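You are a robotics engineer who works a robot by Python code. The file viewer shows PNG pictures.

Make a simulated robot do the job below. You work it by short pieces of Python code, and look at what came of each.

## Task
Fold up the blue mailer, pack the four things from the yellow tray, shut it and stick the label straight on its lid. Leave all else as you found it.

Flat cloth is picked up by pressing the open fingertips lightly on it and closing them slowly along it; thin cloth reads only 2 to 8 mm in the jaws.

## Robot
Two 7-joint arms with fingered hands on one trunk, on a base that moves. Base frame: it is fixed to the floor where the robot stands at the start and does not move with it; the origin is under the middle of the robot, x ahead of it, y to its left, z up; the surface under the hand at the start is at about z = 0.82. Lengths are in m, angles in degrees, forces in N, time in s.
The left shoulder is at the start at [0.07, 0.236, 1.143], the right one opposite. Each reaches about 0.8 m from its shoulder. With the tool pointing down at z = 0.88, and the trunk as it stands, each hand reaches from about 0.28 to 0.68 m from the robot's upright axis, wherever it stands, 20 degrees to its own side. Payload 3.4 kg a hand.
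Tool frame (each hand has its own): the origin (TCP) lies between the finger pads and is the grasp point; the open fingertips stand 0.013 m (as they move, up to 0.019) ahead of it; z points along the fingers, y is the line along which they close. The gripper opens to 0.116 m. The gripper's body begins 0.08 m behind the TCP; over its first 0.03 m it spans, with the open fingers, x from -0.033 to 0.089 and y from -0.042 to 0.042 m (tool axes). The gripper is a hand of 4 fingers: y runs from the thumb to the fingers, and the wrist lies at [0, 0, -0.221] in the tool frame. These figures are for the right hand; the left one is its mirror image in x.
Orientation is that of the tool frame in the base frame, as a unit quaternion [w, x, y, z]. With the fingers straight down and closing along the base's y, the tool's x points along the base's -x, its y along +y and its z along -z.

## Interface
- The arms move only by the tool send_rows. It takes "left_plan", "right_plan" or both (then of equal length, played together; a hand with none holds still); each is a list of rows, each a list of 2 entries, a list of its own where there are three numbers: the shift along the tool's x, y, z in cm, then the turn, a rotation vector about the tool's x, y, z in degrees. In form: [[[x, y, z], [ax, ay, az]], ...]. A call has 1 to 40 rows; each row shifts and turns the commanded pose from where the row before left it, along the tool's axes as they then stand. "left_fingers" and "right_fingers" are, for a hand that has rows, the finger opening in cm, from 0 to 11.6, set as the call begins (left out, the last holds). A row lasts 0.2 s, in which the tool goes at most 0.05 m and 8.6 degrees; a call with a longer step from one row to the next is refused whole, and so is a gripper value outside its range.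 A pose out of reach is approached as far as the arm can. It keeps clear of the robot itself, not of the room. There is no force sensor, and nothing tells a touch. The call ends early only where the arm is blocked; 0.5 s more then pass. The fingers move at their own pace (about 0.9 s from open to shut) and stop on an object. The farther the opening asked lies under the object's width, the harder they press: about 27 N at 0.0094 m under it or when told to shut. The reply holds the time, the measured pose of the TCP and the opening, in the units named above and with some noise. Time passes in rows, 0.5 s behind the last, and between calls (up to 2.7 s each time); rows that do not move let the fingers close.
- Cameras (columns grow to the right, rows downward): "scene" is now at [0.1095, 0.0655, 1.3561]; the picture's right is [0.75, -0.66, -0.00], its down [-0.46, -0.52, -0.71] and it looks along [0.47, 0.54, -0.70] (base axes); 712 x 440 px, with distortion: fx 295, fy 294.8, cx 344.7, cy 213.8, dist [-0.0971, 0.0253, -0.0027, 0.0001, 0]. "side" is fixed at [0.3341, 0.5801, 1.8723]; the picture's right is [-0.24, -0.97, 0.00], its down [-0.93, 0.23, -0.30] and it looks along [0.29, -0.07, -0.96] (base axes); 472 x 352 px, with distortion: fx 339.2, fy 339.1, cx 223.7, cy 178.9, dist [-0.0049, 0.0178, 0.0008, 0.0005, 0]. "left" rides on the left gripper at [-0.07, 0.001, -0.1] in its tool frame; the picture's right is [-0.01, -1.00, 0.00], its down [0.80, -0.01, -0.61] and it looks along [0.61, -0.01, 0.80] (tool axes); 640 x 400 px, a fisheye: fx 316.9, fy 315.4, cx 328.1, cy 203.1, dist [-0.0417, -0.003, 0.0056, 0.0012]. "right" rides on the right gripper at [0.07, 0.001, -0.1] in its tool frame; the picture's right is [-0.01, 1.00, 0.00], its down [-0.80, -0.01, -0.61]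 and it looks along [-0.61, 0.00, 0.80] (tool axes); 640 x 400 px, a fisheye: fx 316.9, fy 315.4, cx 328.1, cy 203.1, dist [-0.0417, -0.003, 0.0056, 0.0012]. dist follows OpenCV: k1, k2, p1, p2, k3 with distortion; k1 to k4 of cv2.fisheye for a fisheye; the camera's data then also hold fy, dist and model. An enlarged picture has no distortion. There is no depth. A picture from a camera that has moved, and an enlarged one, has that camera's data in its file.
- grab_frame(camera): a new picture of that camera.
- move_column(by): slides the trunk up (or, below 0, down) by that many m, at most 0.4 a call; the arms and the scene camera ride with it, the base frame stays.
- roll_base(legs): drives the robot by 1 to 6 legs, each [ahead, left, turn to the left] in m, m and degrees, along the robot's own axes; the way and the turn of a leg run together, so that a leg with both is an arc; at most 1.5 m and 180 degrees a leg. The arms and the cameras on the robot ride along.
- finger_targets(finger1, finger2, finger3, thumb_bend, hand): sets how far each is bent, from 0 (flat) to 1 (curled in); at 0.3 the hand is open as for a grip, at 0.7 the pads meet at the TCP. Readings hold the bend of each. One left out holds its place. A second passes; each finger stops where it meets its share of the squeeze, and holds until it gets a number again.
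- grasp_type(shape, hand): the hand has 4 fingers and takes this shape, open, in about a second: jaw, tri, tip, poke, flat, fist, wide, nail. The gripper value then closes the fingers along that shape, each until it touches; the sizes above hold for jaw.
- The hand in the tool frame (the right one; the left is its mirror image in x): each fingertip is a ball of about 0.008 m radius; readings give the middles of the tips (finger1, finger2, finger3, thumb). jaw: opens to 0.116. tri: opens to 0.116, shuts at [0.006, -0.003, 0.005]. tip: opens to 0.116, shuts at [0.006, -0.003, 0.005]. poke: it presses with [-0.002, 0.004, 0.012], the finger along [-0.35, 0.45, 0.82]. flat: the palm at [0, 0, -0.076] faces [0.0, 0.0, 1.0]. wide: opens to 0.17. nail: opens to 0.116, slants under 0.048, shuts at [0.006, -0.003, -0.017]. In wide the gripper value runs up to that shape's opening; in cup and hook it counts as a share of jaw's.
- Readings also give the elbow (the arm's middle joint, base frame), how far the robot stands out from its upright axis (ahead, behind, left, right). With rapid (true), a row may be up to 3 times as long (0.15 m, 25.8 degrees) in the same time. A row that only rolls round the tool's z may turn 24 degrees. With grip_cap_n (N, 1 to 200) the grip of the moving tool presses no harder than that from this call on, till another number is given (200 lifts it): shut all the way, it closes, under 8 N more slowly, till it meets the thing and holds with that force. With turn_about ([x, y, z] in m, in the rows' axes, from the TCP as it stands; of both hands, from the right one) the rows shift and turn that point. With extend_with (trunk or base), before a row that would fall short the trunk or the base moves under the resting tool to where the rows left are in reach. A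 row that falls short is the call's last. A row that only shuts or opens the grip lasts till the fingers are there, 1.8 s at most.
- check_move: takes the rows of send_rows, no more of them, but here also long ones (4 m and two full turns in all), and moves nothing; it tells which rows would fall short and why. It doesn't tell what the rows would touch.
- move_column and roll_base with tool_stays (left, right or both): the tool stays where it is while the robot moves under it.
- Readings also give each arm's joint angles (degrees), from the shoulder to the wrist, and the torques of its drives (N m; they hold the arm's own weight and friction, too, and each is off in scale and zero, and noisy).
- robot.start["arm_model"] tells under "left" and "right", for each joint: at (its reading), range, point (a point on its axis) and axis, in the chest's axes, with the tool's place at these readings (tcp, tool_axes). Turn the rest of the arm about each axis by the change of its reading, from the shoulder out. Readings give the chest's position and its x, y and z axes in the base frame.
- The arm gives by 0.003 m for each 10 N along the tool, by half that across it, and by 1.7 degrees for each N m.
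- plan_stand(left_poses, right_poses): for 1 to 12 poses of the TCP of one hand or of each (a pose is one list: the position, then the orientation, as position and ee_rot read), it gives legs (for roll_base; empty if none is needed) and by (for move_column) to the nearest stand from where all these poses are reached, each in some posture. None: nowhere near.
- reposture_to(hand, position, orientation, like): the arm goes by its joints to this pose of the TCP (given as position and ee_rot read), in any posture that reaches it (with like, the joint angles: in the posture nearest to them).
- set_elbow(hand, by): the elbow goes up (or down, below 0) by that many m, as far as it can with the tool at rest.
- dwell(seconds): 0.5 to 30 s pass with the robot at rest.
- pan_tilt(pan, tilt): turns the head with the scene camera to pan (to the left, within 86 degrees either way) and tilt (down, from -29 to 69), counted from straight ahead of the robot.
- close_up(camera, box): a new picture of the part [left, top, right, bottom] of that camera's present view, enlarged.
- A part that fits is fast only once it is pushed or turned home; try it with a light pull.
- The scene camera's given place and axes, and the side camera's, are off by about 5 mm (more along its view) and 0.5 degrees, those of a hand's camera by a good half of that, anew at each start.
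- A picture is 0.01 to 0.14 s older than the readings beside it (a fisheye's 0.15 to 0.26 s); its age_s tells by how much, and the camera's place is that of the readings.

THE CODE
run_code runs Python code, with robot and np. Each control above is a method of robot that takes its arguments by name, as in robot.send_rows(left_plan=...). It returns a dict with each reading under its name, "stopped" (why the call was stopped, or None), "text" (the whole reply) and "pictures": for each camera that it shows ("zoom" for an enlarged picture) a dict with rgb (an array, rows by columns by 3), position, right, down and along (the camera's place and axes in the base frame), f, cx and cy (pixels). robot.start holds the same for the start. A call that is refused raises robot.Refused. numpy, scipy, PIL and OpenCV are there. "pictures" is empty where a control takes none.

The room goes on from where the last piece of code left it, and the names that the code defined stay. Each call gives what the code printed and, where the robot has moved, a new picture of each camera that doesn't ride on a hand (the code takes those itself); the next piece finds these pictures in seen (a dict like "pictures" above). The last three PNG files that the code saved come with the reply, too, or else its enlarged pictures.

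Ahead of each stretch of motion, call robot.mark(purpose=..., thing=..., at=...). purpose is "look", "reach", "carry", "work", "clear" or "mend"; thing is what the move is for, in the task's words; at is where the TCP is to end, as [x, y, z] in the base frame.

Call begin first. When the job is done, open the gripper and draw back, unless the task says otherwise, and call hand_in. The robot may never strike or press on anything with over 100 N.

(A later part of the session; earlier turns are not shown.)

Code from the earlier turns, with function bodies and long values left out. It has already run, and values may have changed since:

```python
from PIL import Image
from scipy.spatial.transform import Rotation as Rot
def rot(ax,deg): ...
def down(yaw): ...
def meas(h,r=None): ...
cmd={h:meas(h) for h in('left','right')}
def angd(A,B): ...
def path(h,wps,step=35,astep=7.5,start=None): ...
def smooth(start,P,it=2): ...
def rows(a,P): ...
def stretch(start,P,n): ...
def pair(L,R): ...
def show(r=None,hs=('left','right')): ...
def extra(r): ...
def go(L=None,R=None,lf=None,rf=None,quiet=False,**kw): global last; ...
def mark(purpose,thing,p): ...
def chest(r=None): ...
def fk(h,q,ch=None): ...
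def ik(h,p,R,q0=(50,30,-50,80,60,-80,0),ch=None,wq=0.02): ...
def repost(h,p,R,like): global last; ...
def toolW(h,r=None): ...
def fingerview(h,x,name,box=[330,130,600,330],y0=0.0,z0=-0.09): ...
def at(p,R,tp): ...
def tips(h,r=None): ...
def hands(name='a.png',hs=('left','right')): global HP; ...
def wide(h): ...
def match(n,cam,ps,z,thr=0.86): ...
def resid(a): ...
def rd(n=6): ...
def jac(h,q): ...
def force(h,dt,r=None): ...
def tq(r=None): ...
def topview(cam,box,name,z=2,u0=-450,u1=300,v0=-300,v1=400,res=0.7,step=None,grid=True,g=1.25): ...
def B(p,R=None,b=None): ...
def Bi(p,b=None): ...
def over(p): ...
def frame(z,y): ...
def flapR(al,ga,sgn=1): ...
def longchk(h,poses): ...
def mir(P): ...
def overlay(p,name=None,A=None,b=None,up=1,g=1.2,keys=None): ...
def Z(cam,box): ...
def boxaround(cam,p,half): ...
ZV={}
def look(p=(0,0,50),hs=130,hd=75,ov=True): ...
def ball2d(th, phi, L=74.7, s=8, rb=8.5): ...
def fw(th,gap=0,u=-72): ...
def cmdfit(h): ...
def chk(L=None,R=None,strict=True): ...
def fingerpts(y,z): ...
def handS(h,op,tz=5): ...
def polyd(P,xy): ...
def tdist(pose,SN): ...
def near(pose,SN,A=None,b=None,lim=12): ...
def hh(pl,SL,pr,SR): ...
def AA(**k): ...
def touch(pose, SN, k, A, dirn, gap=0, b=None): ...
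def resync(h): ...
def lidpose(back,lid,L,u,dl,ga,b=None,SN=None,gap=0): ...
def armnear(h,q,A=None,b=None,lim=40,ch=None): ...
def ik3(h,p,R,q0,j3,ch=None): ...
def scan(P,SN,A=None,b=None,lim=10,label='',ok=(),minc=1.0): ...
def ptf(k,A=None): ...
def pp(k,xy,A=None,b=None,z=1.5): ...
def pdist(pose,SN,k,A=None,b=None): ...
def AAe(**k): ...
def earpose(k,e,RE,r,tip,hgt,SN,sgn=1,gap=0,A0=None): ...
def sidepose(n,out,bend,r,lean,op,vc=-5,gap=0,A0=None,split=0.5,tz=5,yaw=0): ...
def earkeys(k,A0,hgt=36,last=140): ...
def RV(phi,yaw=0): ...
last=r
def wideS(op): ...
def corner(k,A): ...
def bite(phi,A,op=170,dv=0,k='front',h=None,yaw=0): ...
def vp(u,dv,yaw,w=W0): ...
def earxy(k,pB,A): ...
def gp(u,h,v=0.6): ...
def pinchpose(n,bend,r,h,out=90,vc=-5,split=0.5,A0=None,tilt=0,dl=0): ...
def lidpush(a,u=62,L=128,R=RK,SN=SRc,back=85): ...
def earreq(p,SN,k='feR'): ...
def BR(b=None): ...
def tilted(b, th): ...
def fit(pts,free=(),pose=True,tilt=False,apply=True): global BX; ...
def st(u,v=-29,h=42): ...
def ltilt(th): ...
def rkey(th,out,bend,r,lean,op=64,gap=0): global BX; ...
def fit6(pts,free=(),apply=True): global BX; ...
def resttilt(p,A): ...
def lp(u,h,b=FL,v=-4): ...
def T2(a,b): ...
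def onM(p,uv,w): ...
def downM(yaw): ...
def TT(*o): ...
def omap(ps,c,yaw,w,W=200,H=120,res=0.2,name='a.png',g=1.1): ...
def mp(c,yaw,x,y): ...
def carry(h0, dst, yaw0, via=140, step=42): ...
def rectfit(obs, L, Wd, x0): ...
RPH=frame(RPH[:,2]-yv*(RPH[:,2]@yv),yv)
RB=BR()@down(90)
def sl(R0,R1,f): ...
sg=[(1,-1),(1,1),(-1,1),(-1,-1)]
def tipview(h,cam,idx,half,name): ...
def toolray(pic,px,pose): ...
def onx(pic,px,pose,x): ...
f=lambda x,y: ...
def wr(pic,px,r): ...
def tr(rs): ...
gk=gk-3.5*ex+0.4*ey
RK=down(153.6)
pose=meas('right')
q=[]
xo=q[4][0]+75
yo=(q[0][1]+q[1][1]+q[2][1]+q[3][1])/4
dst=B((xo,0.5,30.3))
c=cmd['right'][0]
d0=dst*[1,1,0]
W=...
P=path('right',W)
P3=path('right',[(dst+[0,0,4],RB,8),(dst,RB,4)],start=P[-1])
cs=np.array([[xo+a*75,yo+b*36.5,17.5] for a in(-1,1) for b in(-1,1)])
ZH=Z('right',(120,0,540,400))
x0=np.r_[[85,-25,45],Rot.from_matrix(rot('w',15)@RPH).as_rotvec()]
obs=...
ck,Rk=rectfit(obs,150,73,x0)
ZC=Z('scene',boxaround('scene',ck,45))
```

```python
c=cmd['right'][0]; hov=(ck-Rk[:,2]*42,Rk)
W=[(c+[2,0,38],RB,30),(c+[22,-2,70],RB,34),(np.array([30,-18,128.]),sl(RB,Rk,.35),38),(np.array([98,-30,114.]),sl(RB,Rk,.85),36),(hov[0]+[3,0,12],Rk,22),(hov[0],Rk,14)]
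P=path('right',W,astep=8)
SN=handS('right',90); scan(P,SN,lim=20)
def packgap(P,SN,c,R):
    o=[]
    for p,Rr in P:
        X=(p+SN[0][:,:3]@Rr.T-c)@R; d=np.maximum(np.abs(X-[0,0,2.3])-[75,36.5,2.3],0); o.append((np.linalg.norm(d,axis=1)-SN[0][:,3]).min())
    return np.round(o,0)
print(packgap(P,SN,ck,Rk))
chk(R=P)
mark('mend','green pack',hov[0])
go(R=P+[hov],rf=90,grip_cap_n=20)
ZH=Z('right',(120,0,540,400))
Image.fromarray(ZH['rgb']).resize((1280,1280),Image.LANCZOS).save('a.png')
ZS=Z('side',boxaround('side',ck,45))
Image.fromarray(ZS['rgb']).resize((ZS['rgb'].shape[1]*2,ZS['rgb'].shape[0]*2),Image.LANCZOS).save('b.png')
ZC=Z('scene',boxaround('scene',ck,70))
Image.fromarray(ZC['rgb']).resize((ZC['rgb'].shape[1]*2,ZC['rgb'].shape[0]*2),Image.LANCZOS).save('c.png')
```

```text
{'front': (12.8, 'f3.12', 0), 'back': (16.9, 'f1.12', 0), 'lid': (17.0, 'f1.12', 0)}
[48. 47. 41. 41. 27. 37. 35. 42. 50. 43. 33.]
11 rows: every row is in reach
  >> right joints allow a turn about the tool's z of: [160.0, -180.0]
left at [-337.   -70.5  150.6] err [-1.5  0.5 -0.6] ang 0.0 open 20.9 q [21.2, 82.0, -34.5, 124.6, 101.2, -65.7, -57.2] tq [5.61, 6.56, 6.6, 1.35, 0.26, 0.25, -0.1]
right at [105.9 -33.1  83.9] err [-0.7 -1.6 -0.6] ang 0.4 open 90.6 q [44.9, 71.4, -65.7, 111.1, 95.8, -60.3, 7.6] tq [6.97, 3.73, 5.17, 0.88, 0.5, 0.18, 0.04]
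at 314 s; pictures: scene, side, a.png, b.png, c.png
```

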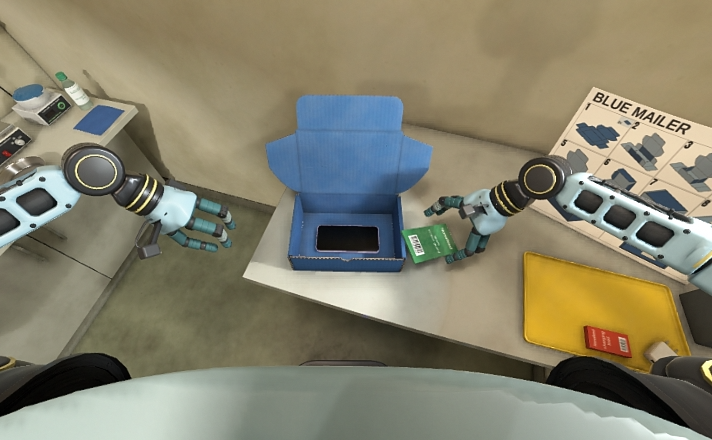

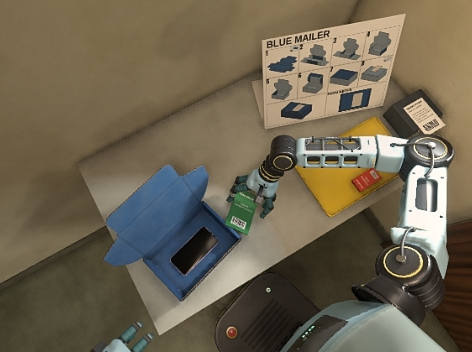

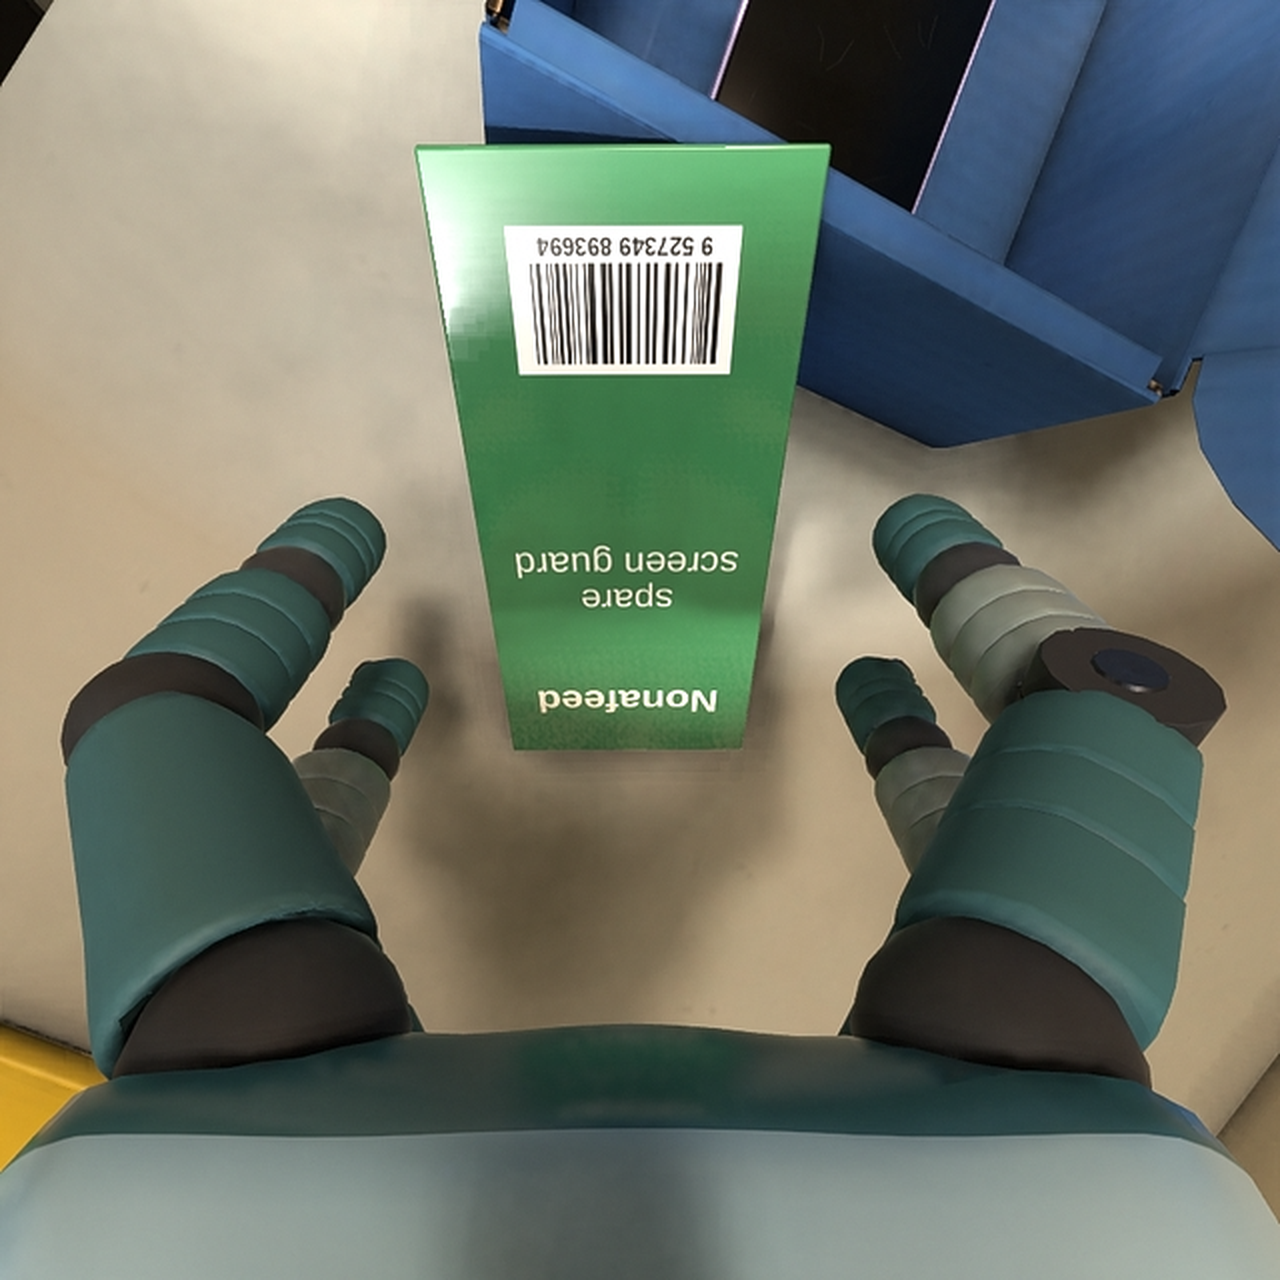

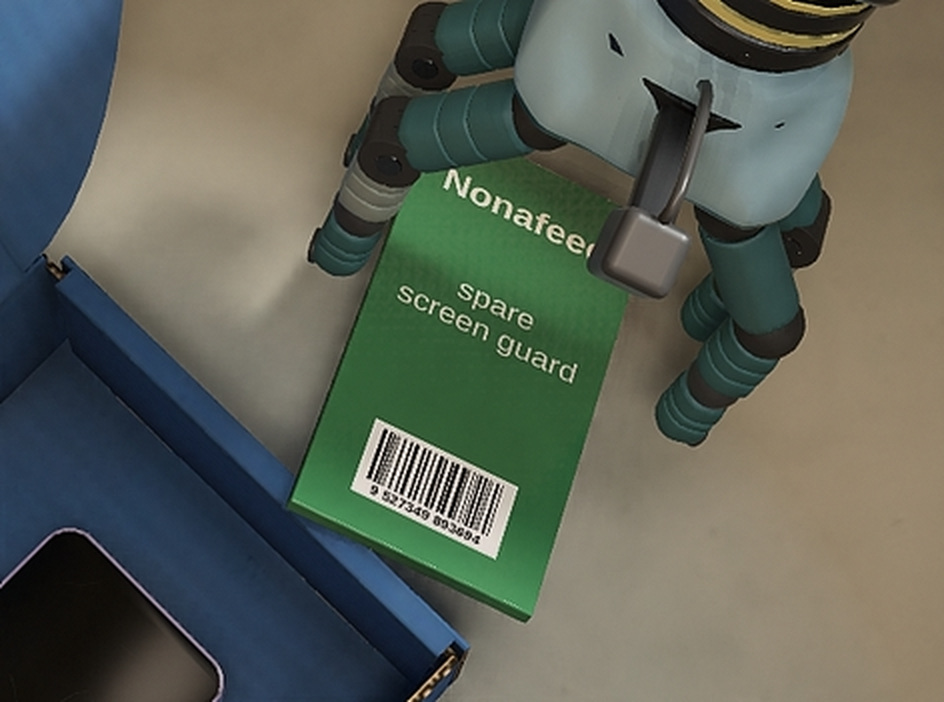

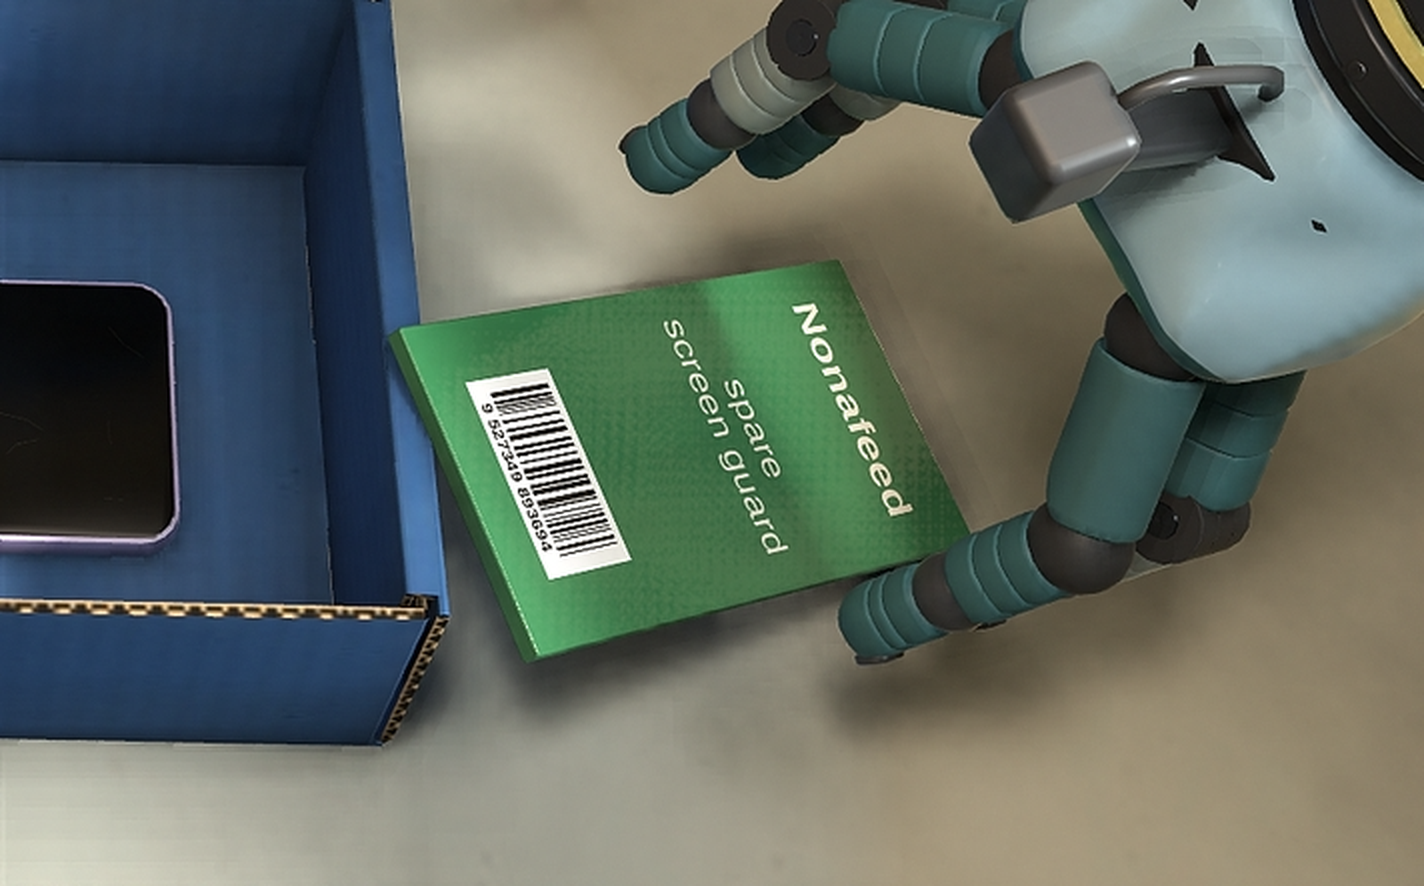

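```python
x0=np.r_[ck,Rot.from_matrix(Rk).as_rotvec()]
c1,R1=rectfit([(ZH,s_,h,2) for s_,h in zip(sg,[(416,150),(830,150),(742,749),(514,749)])],150,73,x0)
p,R=meas('right'); tl=R.T@(c1-p); rv=np.degrees(Rot.from_matrix(R.T@R1).as_rotvec()); print(tl.round(1),rv.round(1))
RG=R@Rot.from_rotvec(np.radians(rv*[0.4,0.4,0.7])).as_matrix()
g=at(c1,RG,(0,0.8,-4.5)); g=(g[0]+np.array([0.3,1.2,-0.5]),RG)
P=path('right',[(g[0]-RG[:,2]*12,RG,18),(g[0],RG,8)])
scan(P,SN,lim=20); print(packgap(P,SN,c1,R1))
chk(R=P)
mark('mend','green pack',g[0])
go(R=P+[g],rf=86)
ZH=Z('right',(120,0,540,400))
Image.fromarray(ZH['rgb']).resize((1280,1280),Image.LANCZOS).save('a.png')
ZC=Z('scene',boxaround('scene',ck,55))
Image.fromarray(ZC['rgb']).resize((ZC['rgb'].shape[1]*2,ZC['rgb'].shape[0]*2),Image.LANCZOS).save('c.png')
```

```text
centre [ 88.6 -32.5  48. ] x [-0.818 -0.366  0.443] y [-0.313  0.93   0.191] res [0.1 0.1 0.1 0.1]
[-2.  -0.6 39.8] [-0.3 -0.1  0.2]
 {'table': (12.6, 'f3.16', 3)}
[17.  9.  8.  9.]
4 rows: every row is in reach
  >> right joints allow a turn about the tool's z of: [160.0, -180.0]
left at [-337.   -70.5  150.5] err [-1.5  0.5 -0.7] ang 0.0 open 20.9 q [21.2, 82.0, -34.5, 124.6, 101.2, -65.7, -57.2] tq [6.36, 5.72, 6.17, 1.32, 0.26, 0.27, -0.1]
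right at [ 86.2 -32.3  44.9] err [-0.8 -0.4  1.4] ang 0.4 open 84.5 q [44.8, 66.4, -71.4, 107.8, 91.3, -55.2, 8.7] tq [6.87, 3.24, 4.88, 1.26, 0.43, 0.28, 0.03]
at 315 s; pictures: scene, side, a.png, c.png
```

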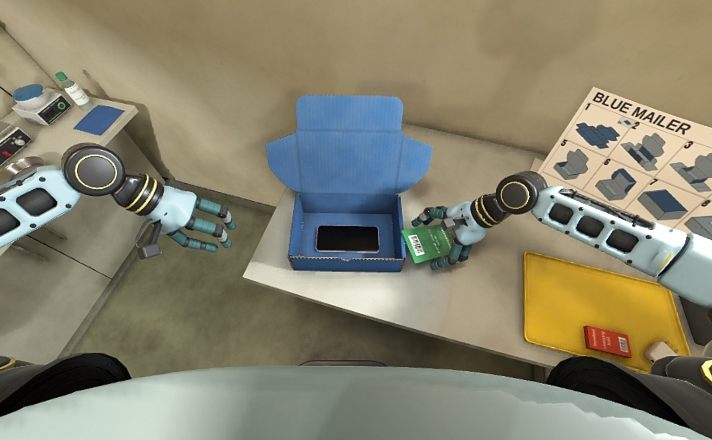

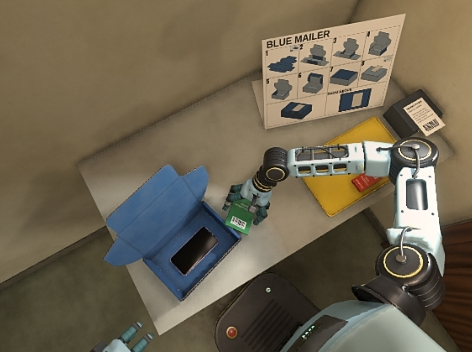

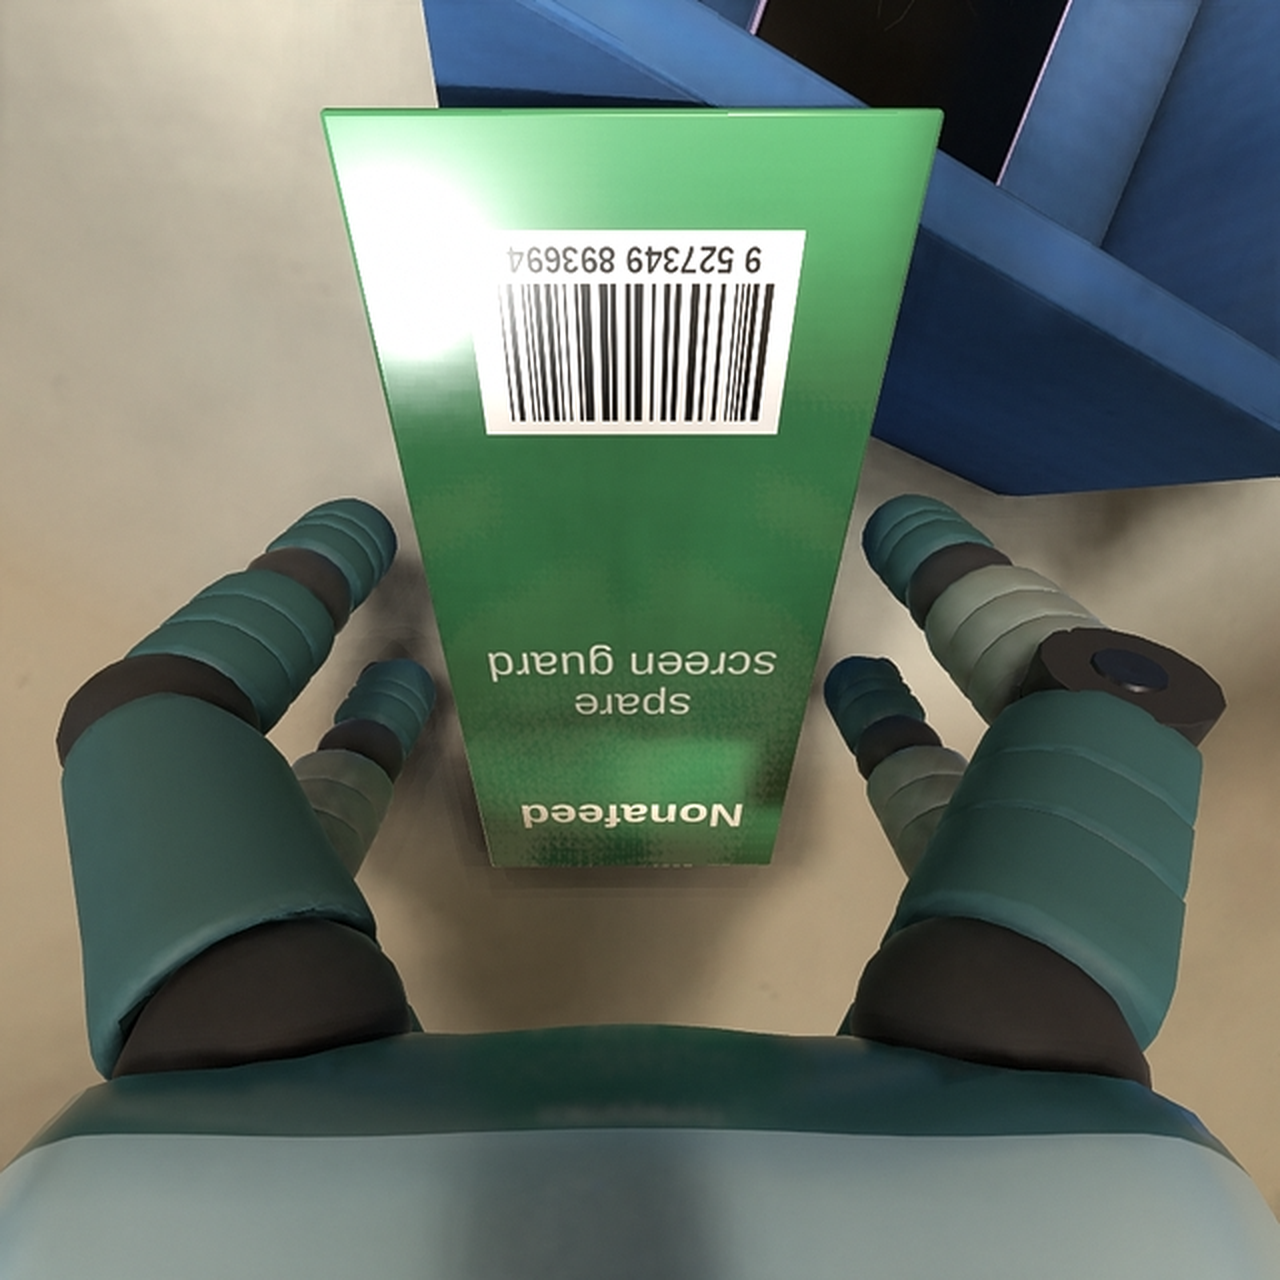

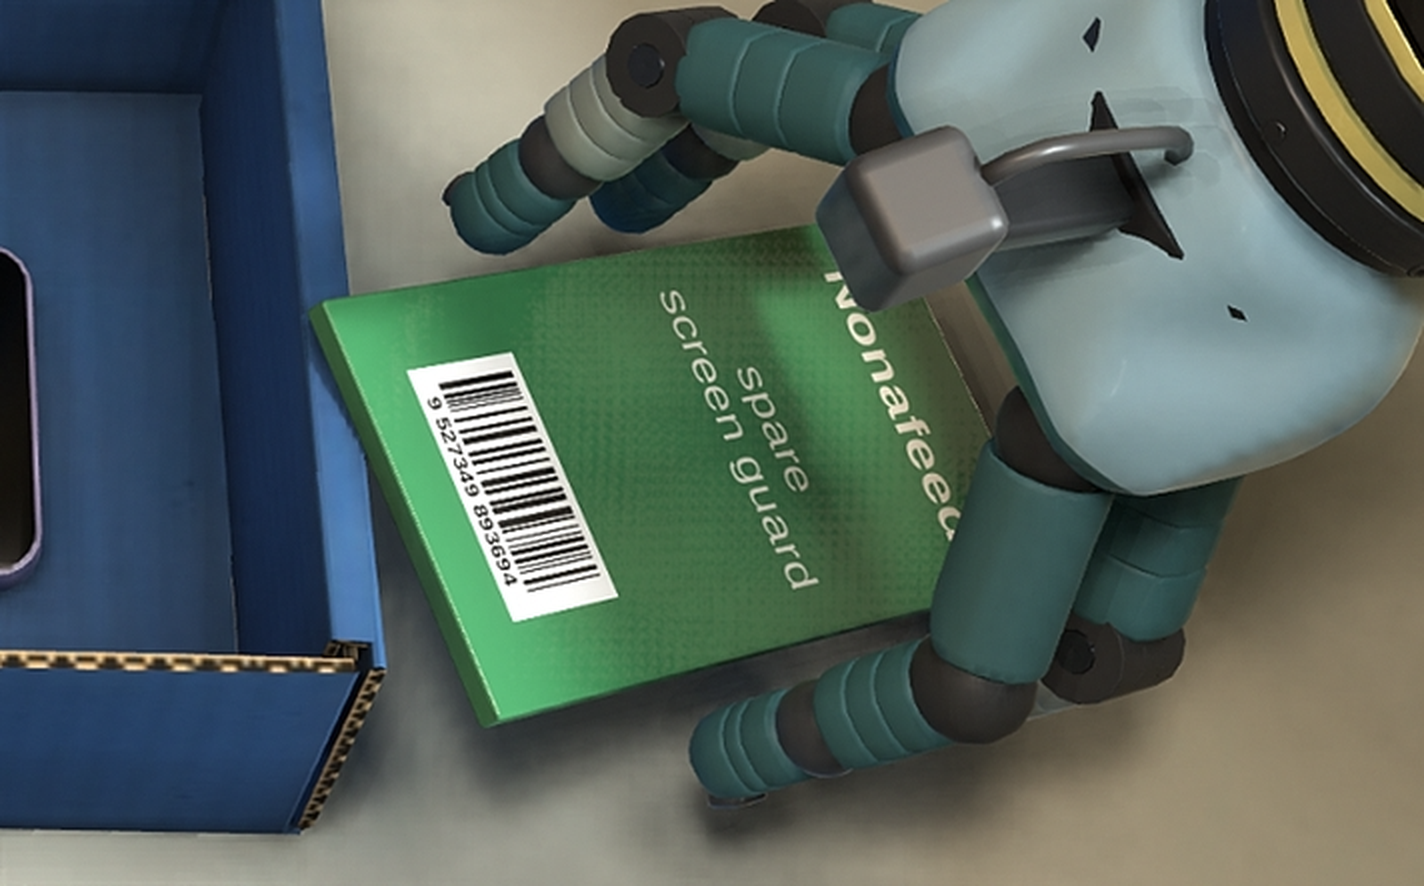

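```python
c1,R1=rectfit([(ZH,s_,h,2) for s_,h in zip(sg,[(324,114),(941,114),(769,864),(492,865)])],150,73,x0)
p,R=meas('right'); tl=R.T@(c1-p); print(tl.round(1))
if tl[2]>-2.5:
    g=(g[0]+RG[:,2]*(tl[2]+4),RG); go(R=[g],quiet=True)
go(R=[g,g],rf=0,grip_cap_n=8)
print(np.round(np.array(last['right_fingertips'])*1000,1))
if last['right_opening']>0.062:
    dst=B((0,0,19.0))
    mark('carry','green pack',dst)
    P1=path('right',[(g[0]+np.array([4,0,9]),RG,9),(g[0]+np.array([8,1,26]),sl(RG,RB,.2),18),(g[0]+np.array([2,6,48]),sl(RG,RB,.42),26)],astep=8)
    go(R=P1)
    print(np.round(np.array(last['right_fingertips'])*1000,1))
ZH=Z('right',(120,0,540,400))
Image.fromarray(ZH['rgb']).resize((1280,1280),Image.LANCZOS).save('a.png')
ZC=Z('scene',boxaround('scene',meas('right')[0],60))
Image.fromarray(ZC['rgb']).resize((ZC['rgb'].shape[1]*2,ZC['rgb'].shape[0]*2),Image.LANCZOS).save('c.png')
```

```text
centre [ 86.8 -31.9  47.8] x [-0.819 -0.363  0.445] y [-0.311  0.932  0.188] res [0.1 0.1 0.  0. ]
[ 0.6  0.8 -2.8]
  >> right joints allow a turn about the tool's z of: [160.0, -180.0]
left at [-337.   -70.5  150.6] err [-1.5  0.5 -0.6] ang 0.0 open 20.9 q [21.2, 82.0, -34.5, 124.6, 101.2, -65.7, -57.2] tq [6.0, 6.27, 6.38, 1.35, 0.23, 0.25, -0.1]
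right at [ 86.2 -32.3  44.9] err [-0.8 -0.4  1.4] ang 0.3 open 66.2 q [44.8, 66.4, -71.4, 107.8, 91.2, -55.2, 8.7] tq [7.52, 3.94, 5.17, 1.14, 0.53, 0.25, 0.0]
[[ 19.   43.    4.2]
 [-18.3  42.4   5.7]
 [-19.4 -41.1   5.7]
 [ 18.5 -40.5   3.6]]
  >> right joints allow a turn about the tool's z of: [140.0, -200.0]
left at [-337.   -70.5  150.6] err [-1.5  0.5 -0.6] ang 0.0 open 20.9 q [21.2, 82.0, -34.5, 124.6, 101.2, -65.7, -57.2] tq [6.26, 6.22, 6.24, 1.22, 0.23, 0.22, -0.1]
right at [ 88.2 -28.9  92.2] err [-0.8 -2.9  0.7] ang 0.4 open 65.8 q [52.6, 65.2, -70.5, 116.3, 79.7, -69.3, 35.1] tq [7.24, 2.37, 5.45, 0.85, 0.3, 0.2, 0.05]
[[ 19.   43.    4.2]
 [-18.3  42.4   5.7]
 [-19.4 -41.1   5.7]
 [ 18.5 -40.5   3.6]]
at 319 s; pictures: scene, side, a.png, c.png
```

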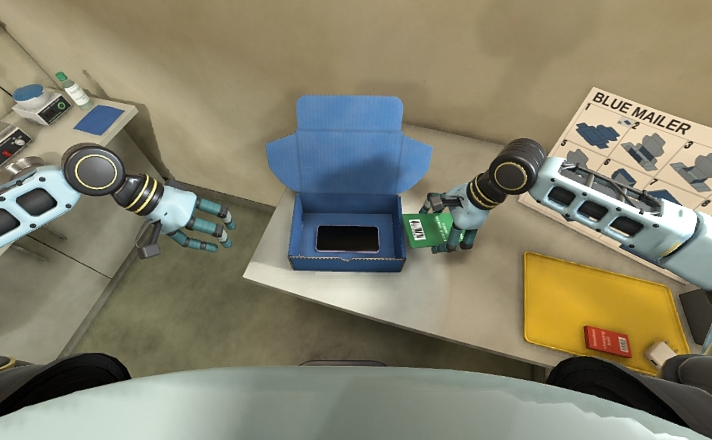

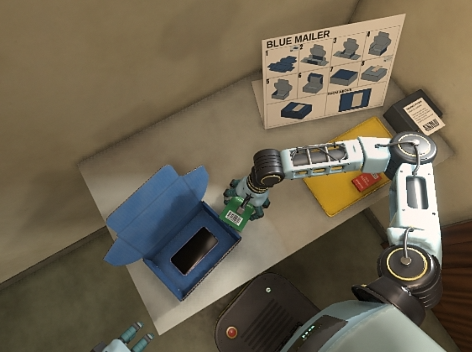

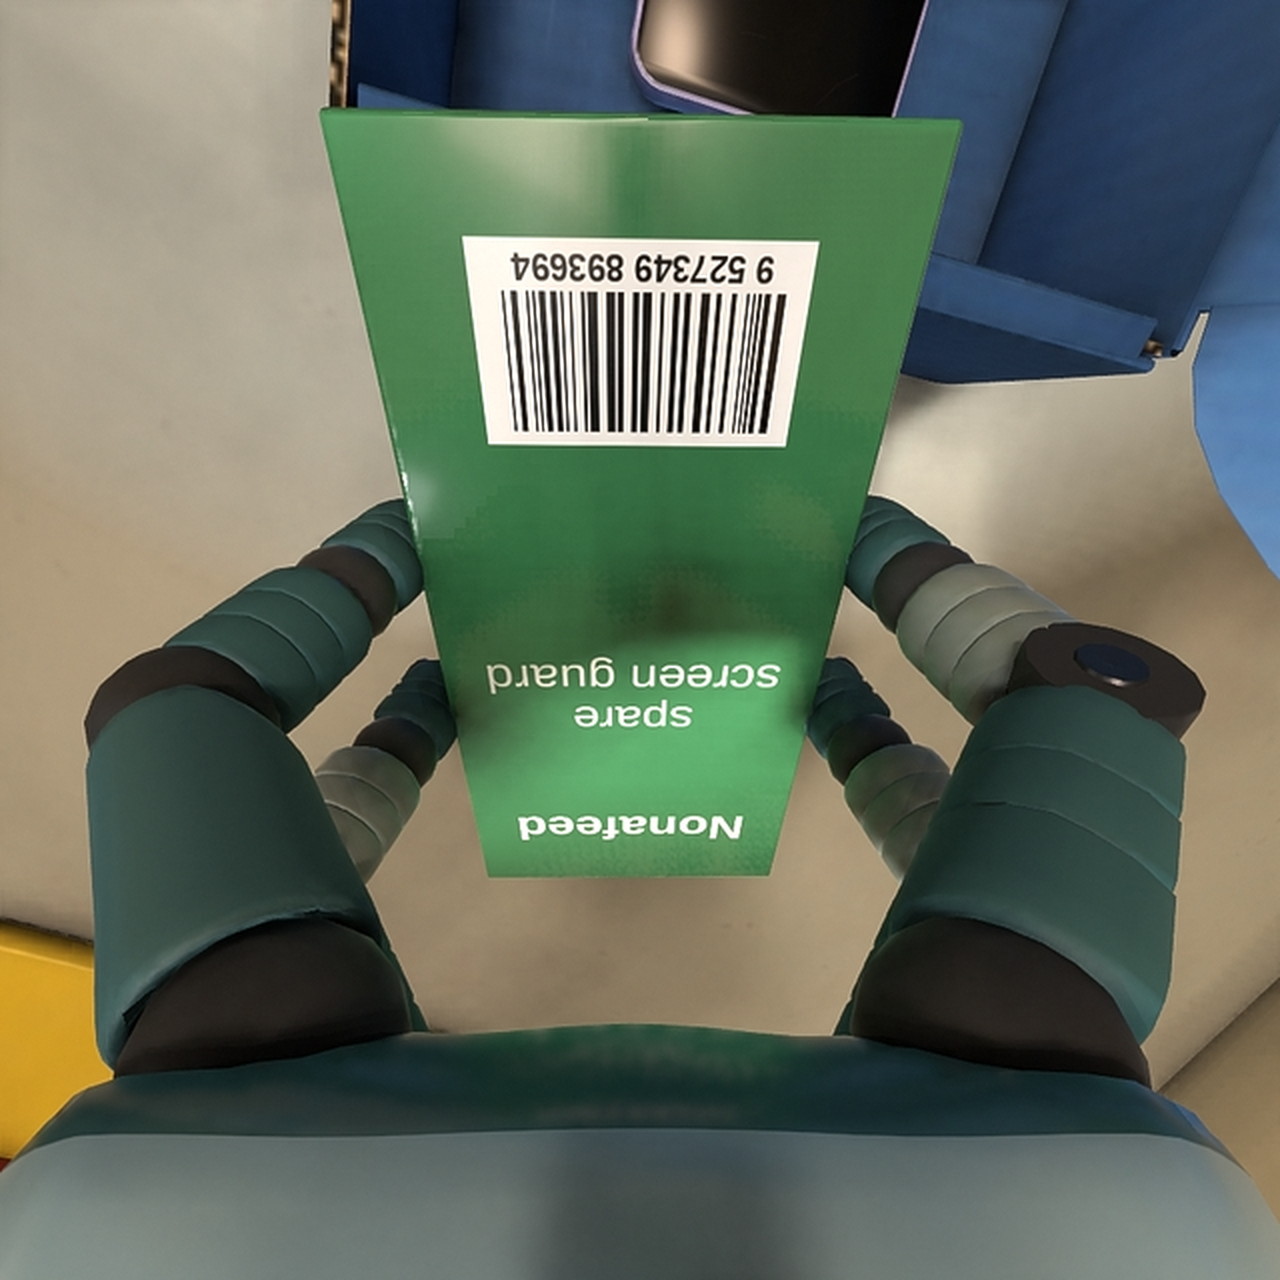

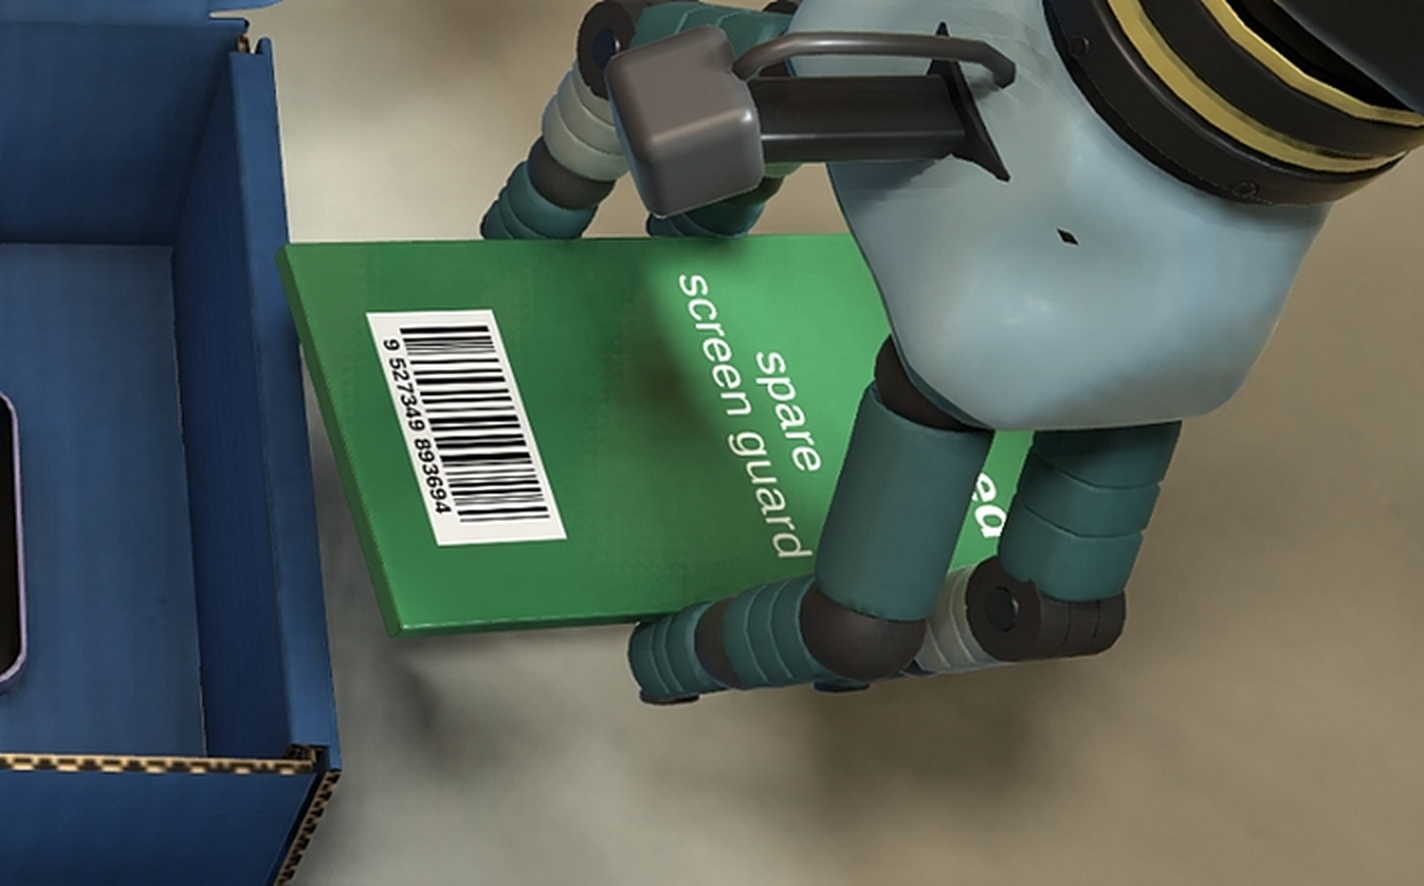

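```python
dst=B((0,0.5,25.0)); d0=dst*[1,1,0]
W2=[(np.array([64,-17,108.]),sl(RG,RB,.68),28),(np.array([0,-9,112.]),RB,33),(d0+[28,0,110],RB,36),(d0+[4,0,96],RB,30),(d0+[0,0,70],RB,28),(d0+[0,0,36],RB,20),(dst,RB,11)]
P2=path('right',W2,astep=8)
scan(P2,handS('right',66),lim=15); chk(R=P2)
go(R=P2+[P2[-1]])
ZH=Z('right',(120,0,540,400))
Image.fromarray(ZH['rgb']).resize((960,960),Image.LANCZOS).save('c.png')
look((0,0,40),120,60,ov=False)
```

```text
{'front': (10.7, 'f3.6', 10), 'back': (14.1, 'f1.6', 10), 'base': (9.0, 'f1.16', 10), 'table': (12.0, 'f1.16', 10)}
11 rows: every row is in reach
  >> right joints allow a turn about the tool's z of: [130.0, -250.0]
left at [-336.3  -71.2  150.1] err [-0.9 -0.1 -1.1] ang 0.0 open 20.9 q [21.1, 82.1, -34.5, 124.7, 101.2, -65.6, -57.1] tq [5.76, 5.53, 5.92, 0.69, 0.16, 0.3, -0.11]
right at [-98.8  -7.2  25.5] err [-0.6 -1.4  0.5] ang 0.3 open 65.5 q [58.6, 16.4, -84.1, 87.0, 59.9, -84.9, 71.0] tq [11.13, -1.92, 4.88, 1.58, 0.23, 0.09, 0.06]
at 322 s; pictures: scene, side, c.png, a.png, b.png
```

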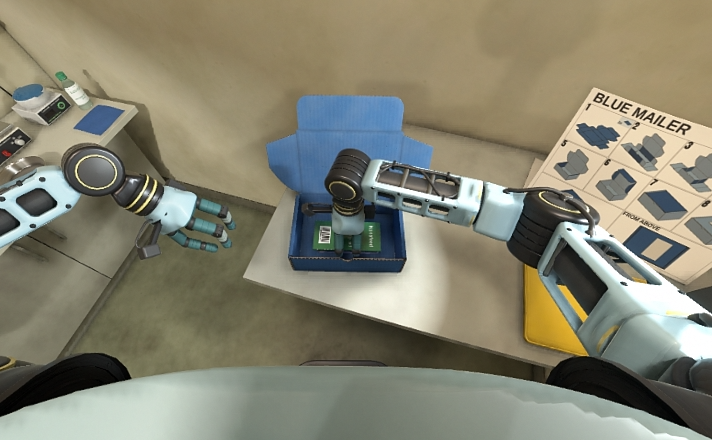

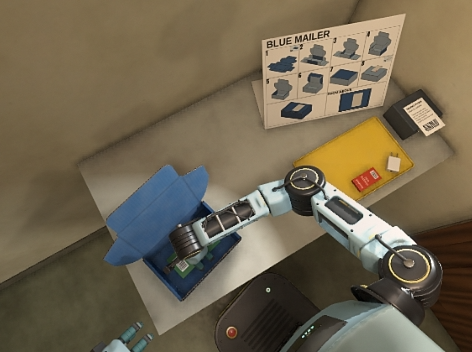

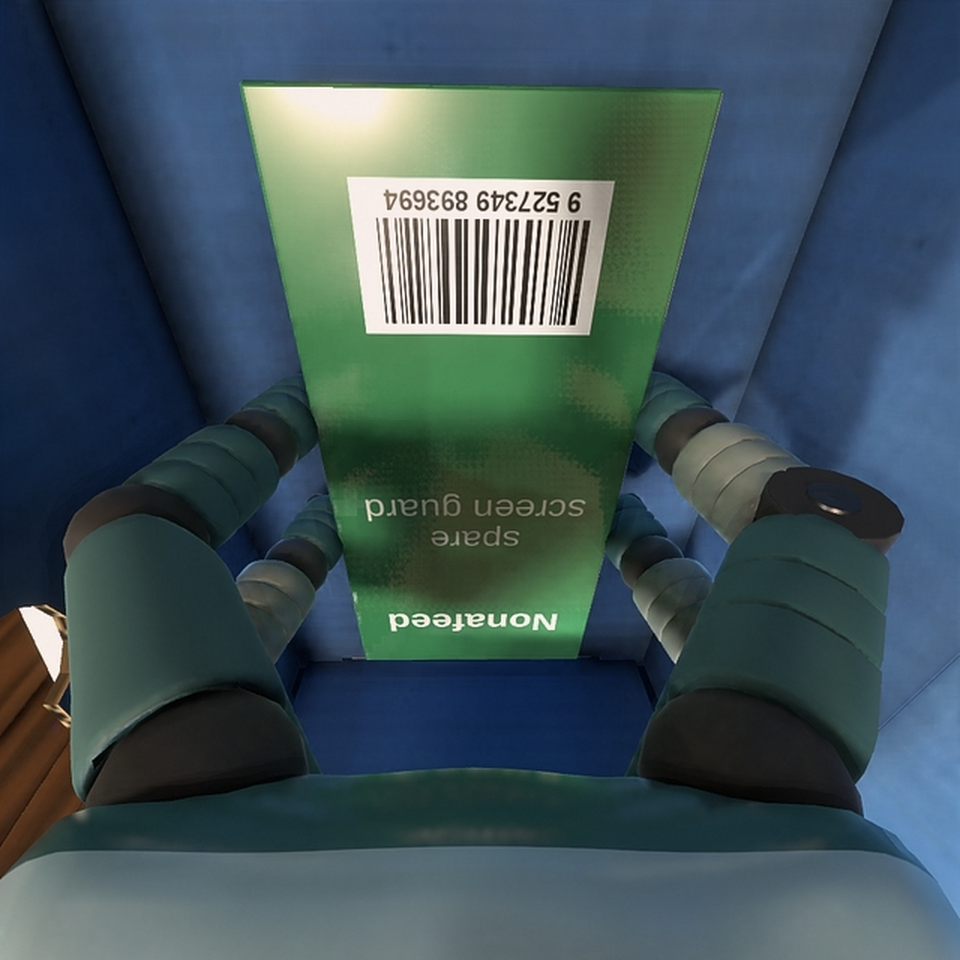

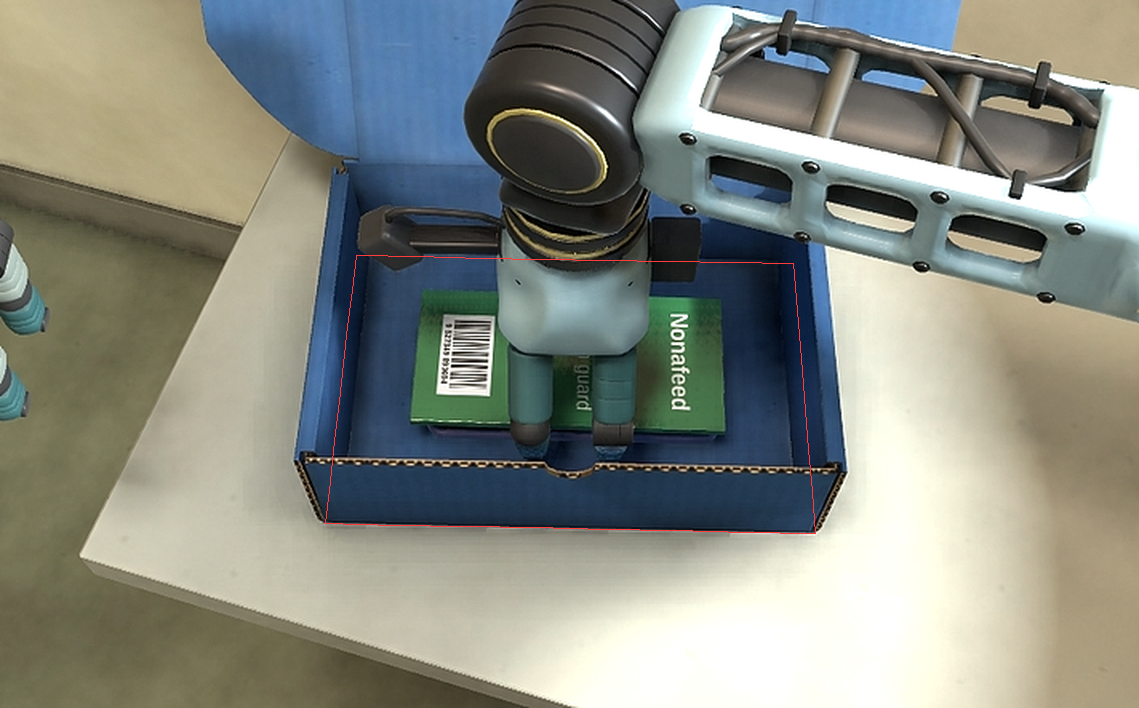

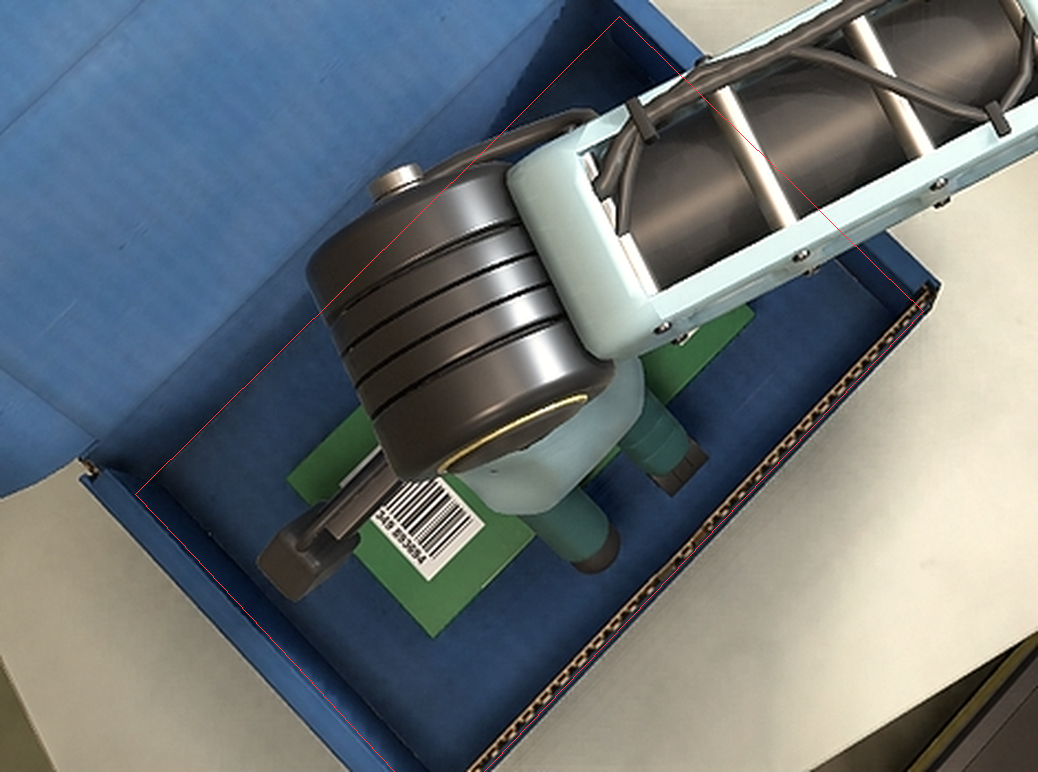

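```python
c=cmd['right'][0]
rc=np.array([435.1,-250.3,0]); RR=down(164.3)
go(R=[(c+[0,0,-2.5],RB)],quiet=True)
rel=[(c+[0,0,-4.5],RB),(c+[0,0,-4.5],RB),(c+[0,0,-4],RB)]
up=path('right',[(c+[0,0,14],RB,19),(c+[0,0,62],RB,30),(c+[14,-2,92],RB,34)],start=rel[-1])
hovR=(rc+[0,0,62],RR)
ov=path('right',[(np.array([0,-25,132.]),sl(RB,RR,.12)),(np.array([260,-160,128.]),sl(RB,RR,.68)),(rc+[-30,16,96],sl(RB,RR,.96)),(hovR[0],RR,30)],step=46,astep=8.4,start=up[-1])
SN=handS('right',96); scan(rel+up+ov,SN,lim=15,ok=('base',))
chk(R=rel+up+ov)
mark('clear','green pack',up[-1][0])
go(R=rel+up,rf=88,quiet=True)
mark('reach','red box',hovR[0])
go(R=ov+[hovR],rf=98)
ZH=Z('right',(120,0,540,400))
Image.fromarray(ZH['rgb']).resize((1280,1280),Image.LANCZOS).save('a.png')
ZS=Z('side',boxaround('side',rc+[40,-10,10],45))
Image.fromarray(ZS['rgb']).resize((ZS['rgb'].shape[1]*2,ZS['rgb'].shape[0]*2),Image.LANCZOS).save('b.png')
ZC=Z('scene',boxaround('scene',rc+[30,-10,10],55))
Image.fromarray(ZC['rgb']).resize((ZC['rgb'].shape[1]*2,ZC['rgb'].shape[0]*2),Image.LANCZOS).save('c.png')
```

```text
>> right joints allow a turn about the tool's z of: [130.0, -250.0]
 {'base': (4.5, 'f1.16', 0), 'front': (8.0, 'f3.6', 0), 'back': (11.0, 'f1.16', 0), 'table': (7.5, 'f1.16', 0), 'lid': (12.8, 'f1.6', 3)}
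22 rows: every row is in reach
  >> right joints allow a turn about the tool's z of: [110.0, -250.0]
  >> right joints allow a turn about the tool's z of: [250.0, -90.0]
left at [-335.   -72.5  149.4] err [ 0.4 -1.4 -1.8] ang 0.0 open 20.9 q [21.2, 81.7, -34.6, 124.3, 101.0, -65.9, -57.2] tq [6.13, 6.27, 6.25, 1.41, 0.22, 0.2, -0.1]
right at [ 435.6 -250.4   61.9] err [ 0.5 -0.1 -0.1] ang 0.0 open 97.6 q [52.3, 120.5, -97.0, 114.5, 92.0, -46.1, -82.7] tq [-1.42, 6.63, 4.0, -1.08, 0.13, -0.11, 0.07]
at 329 s; pictures: scene, side, a.png, b.png, c.png
```

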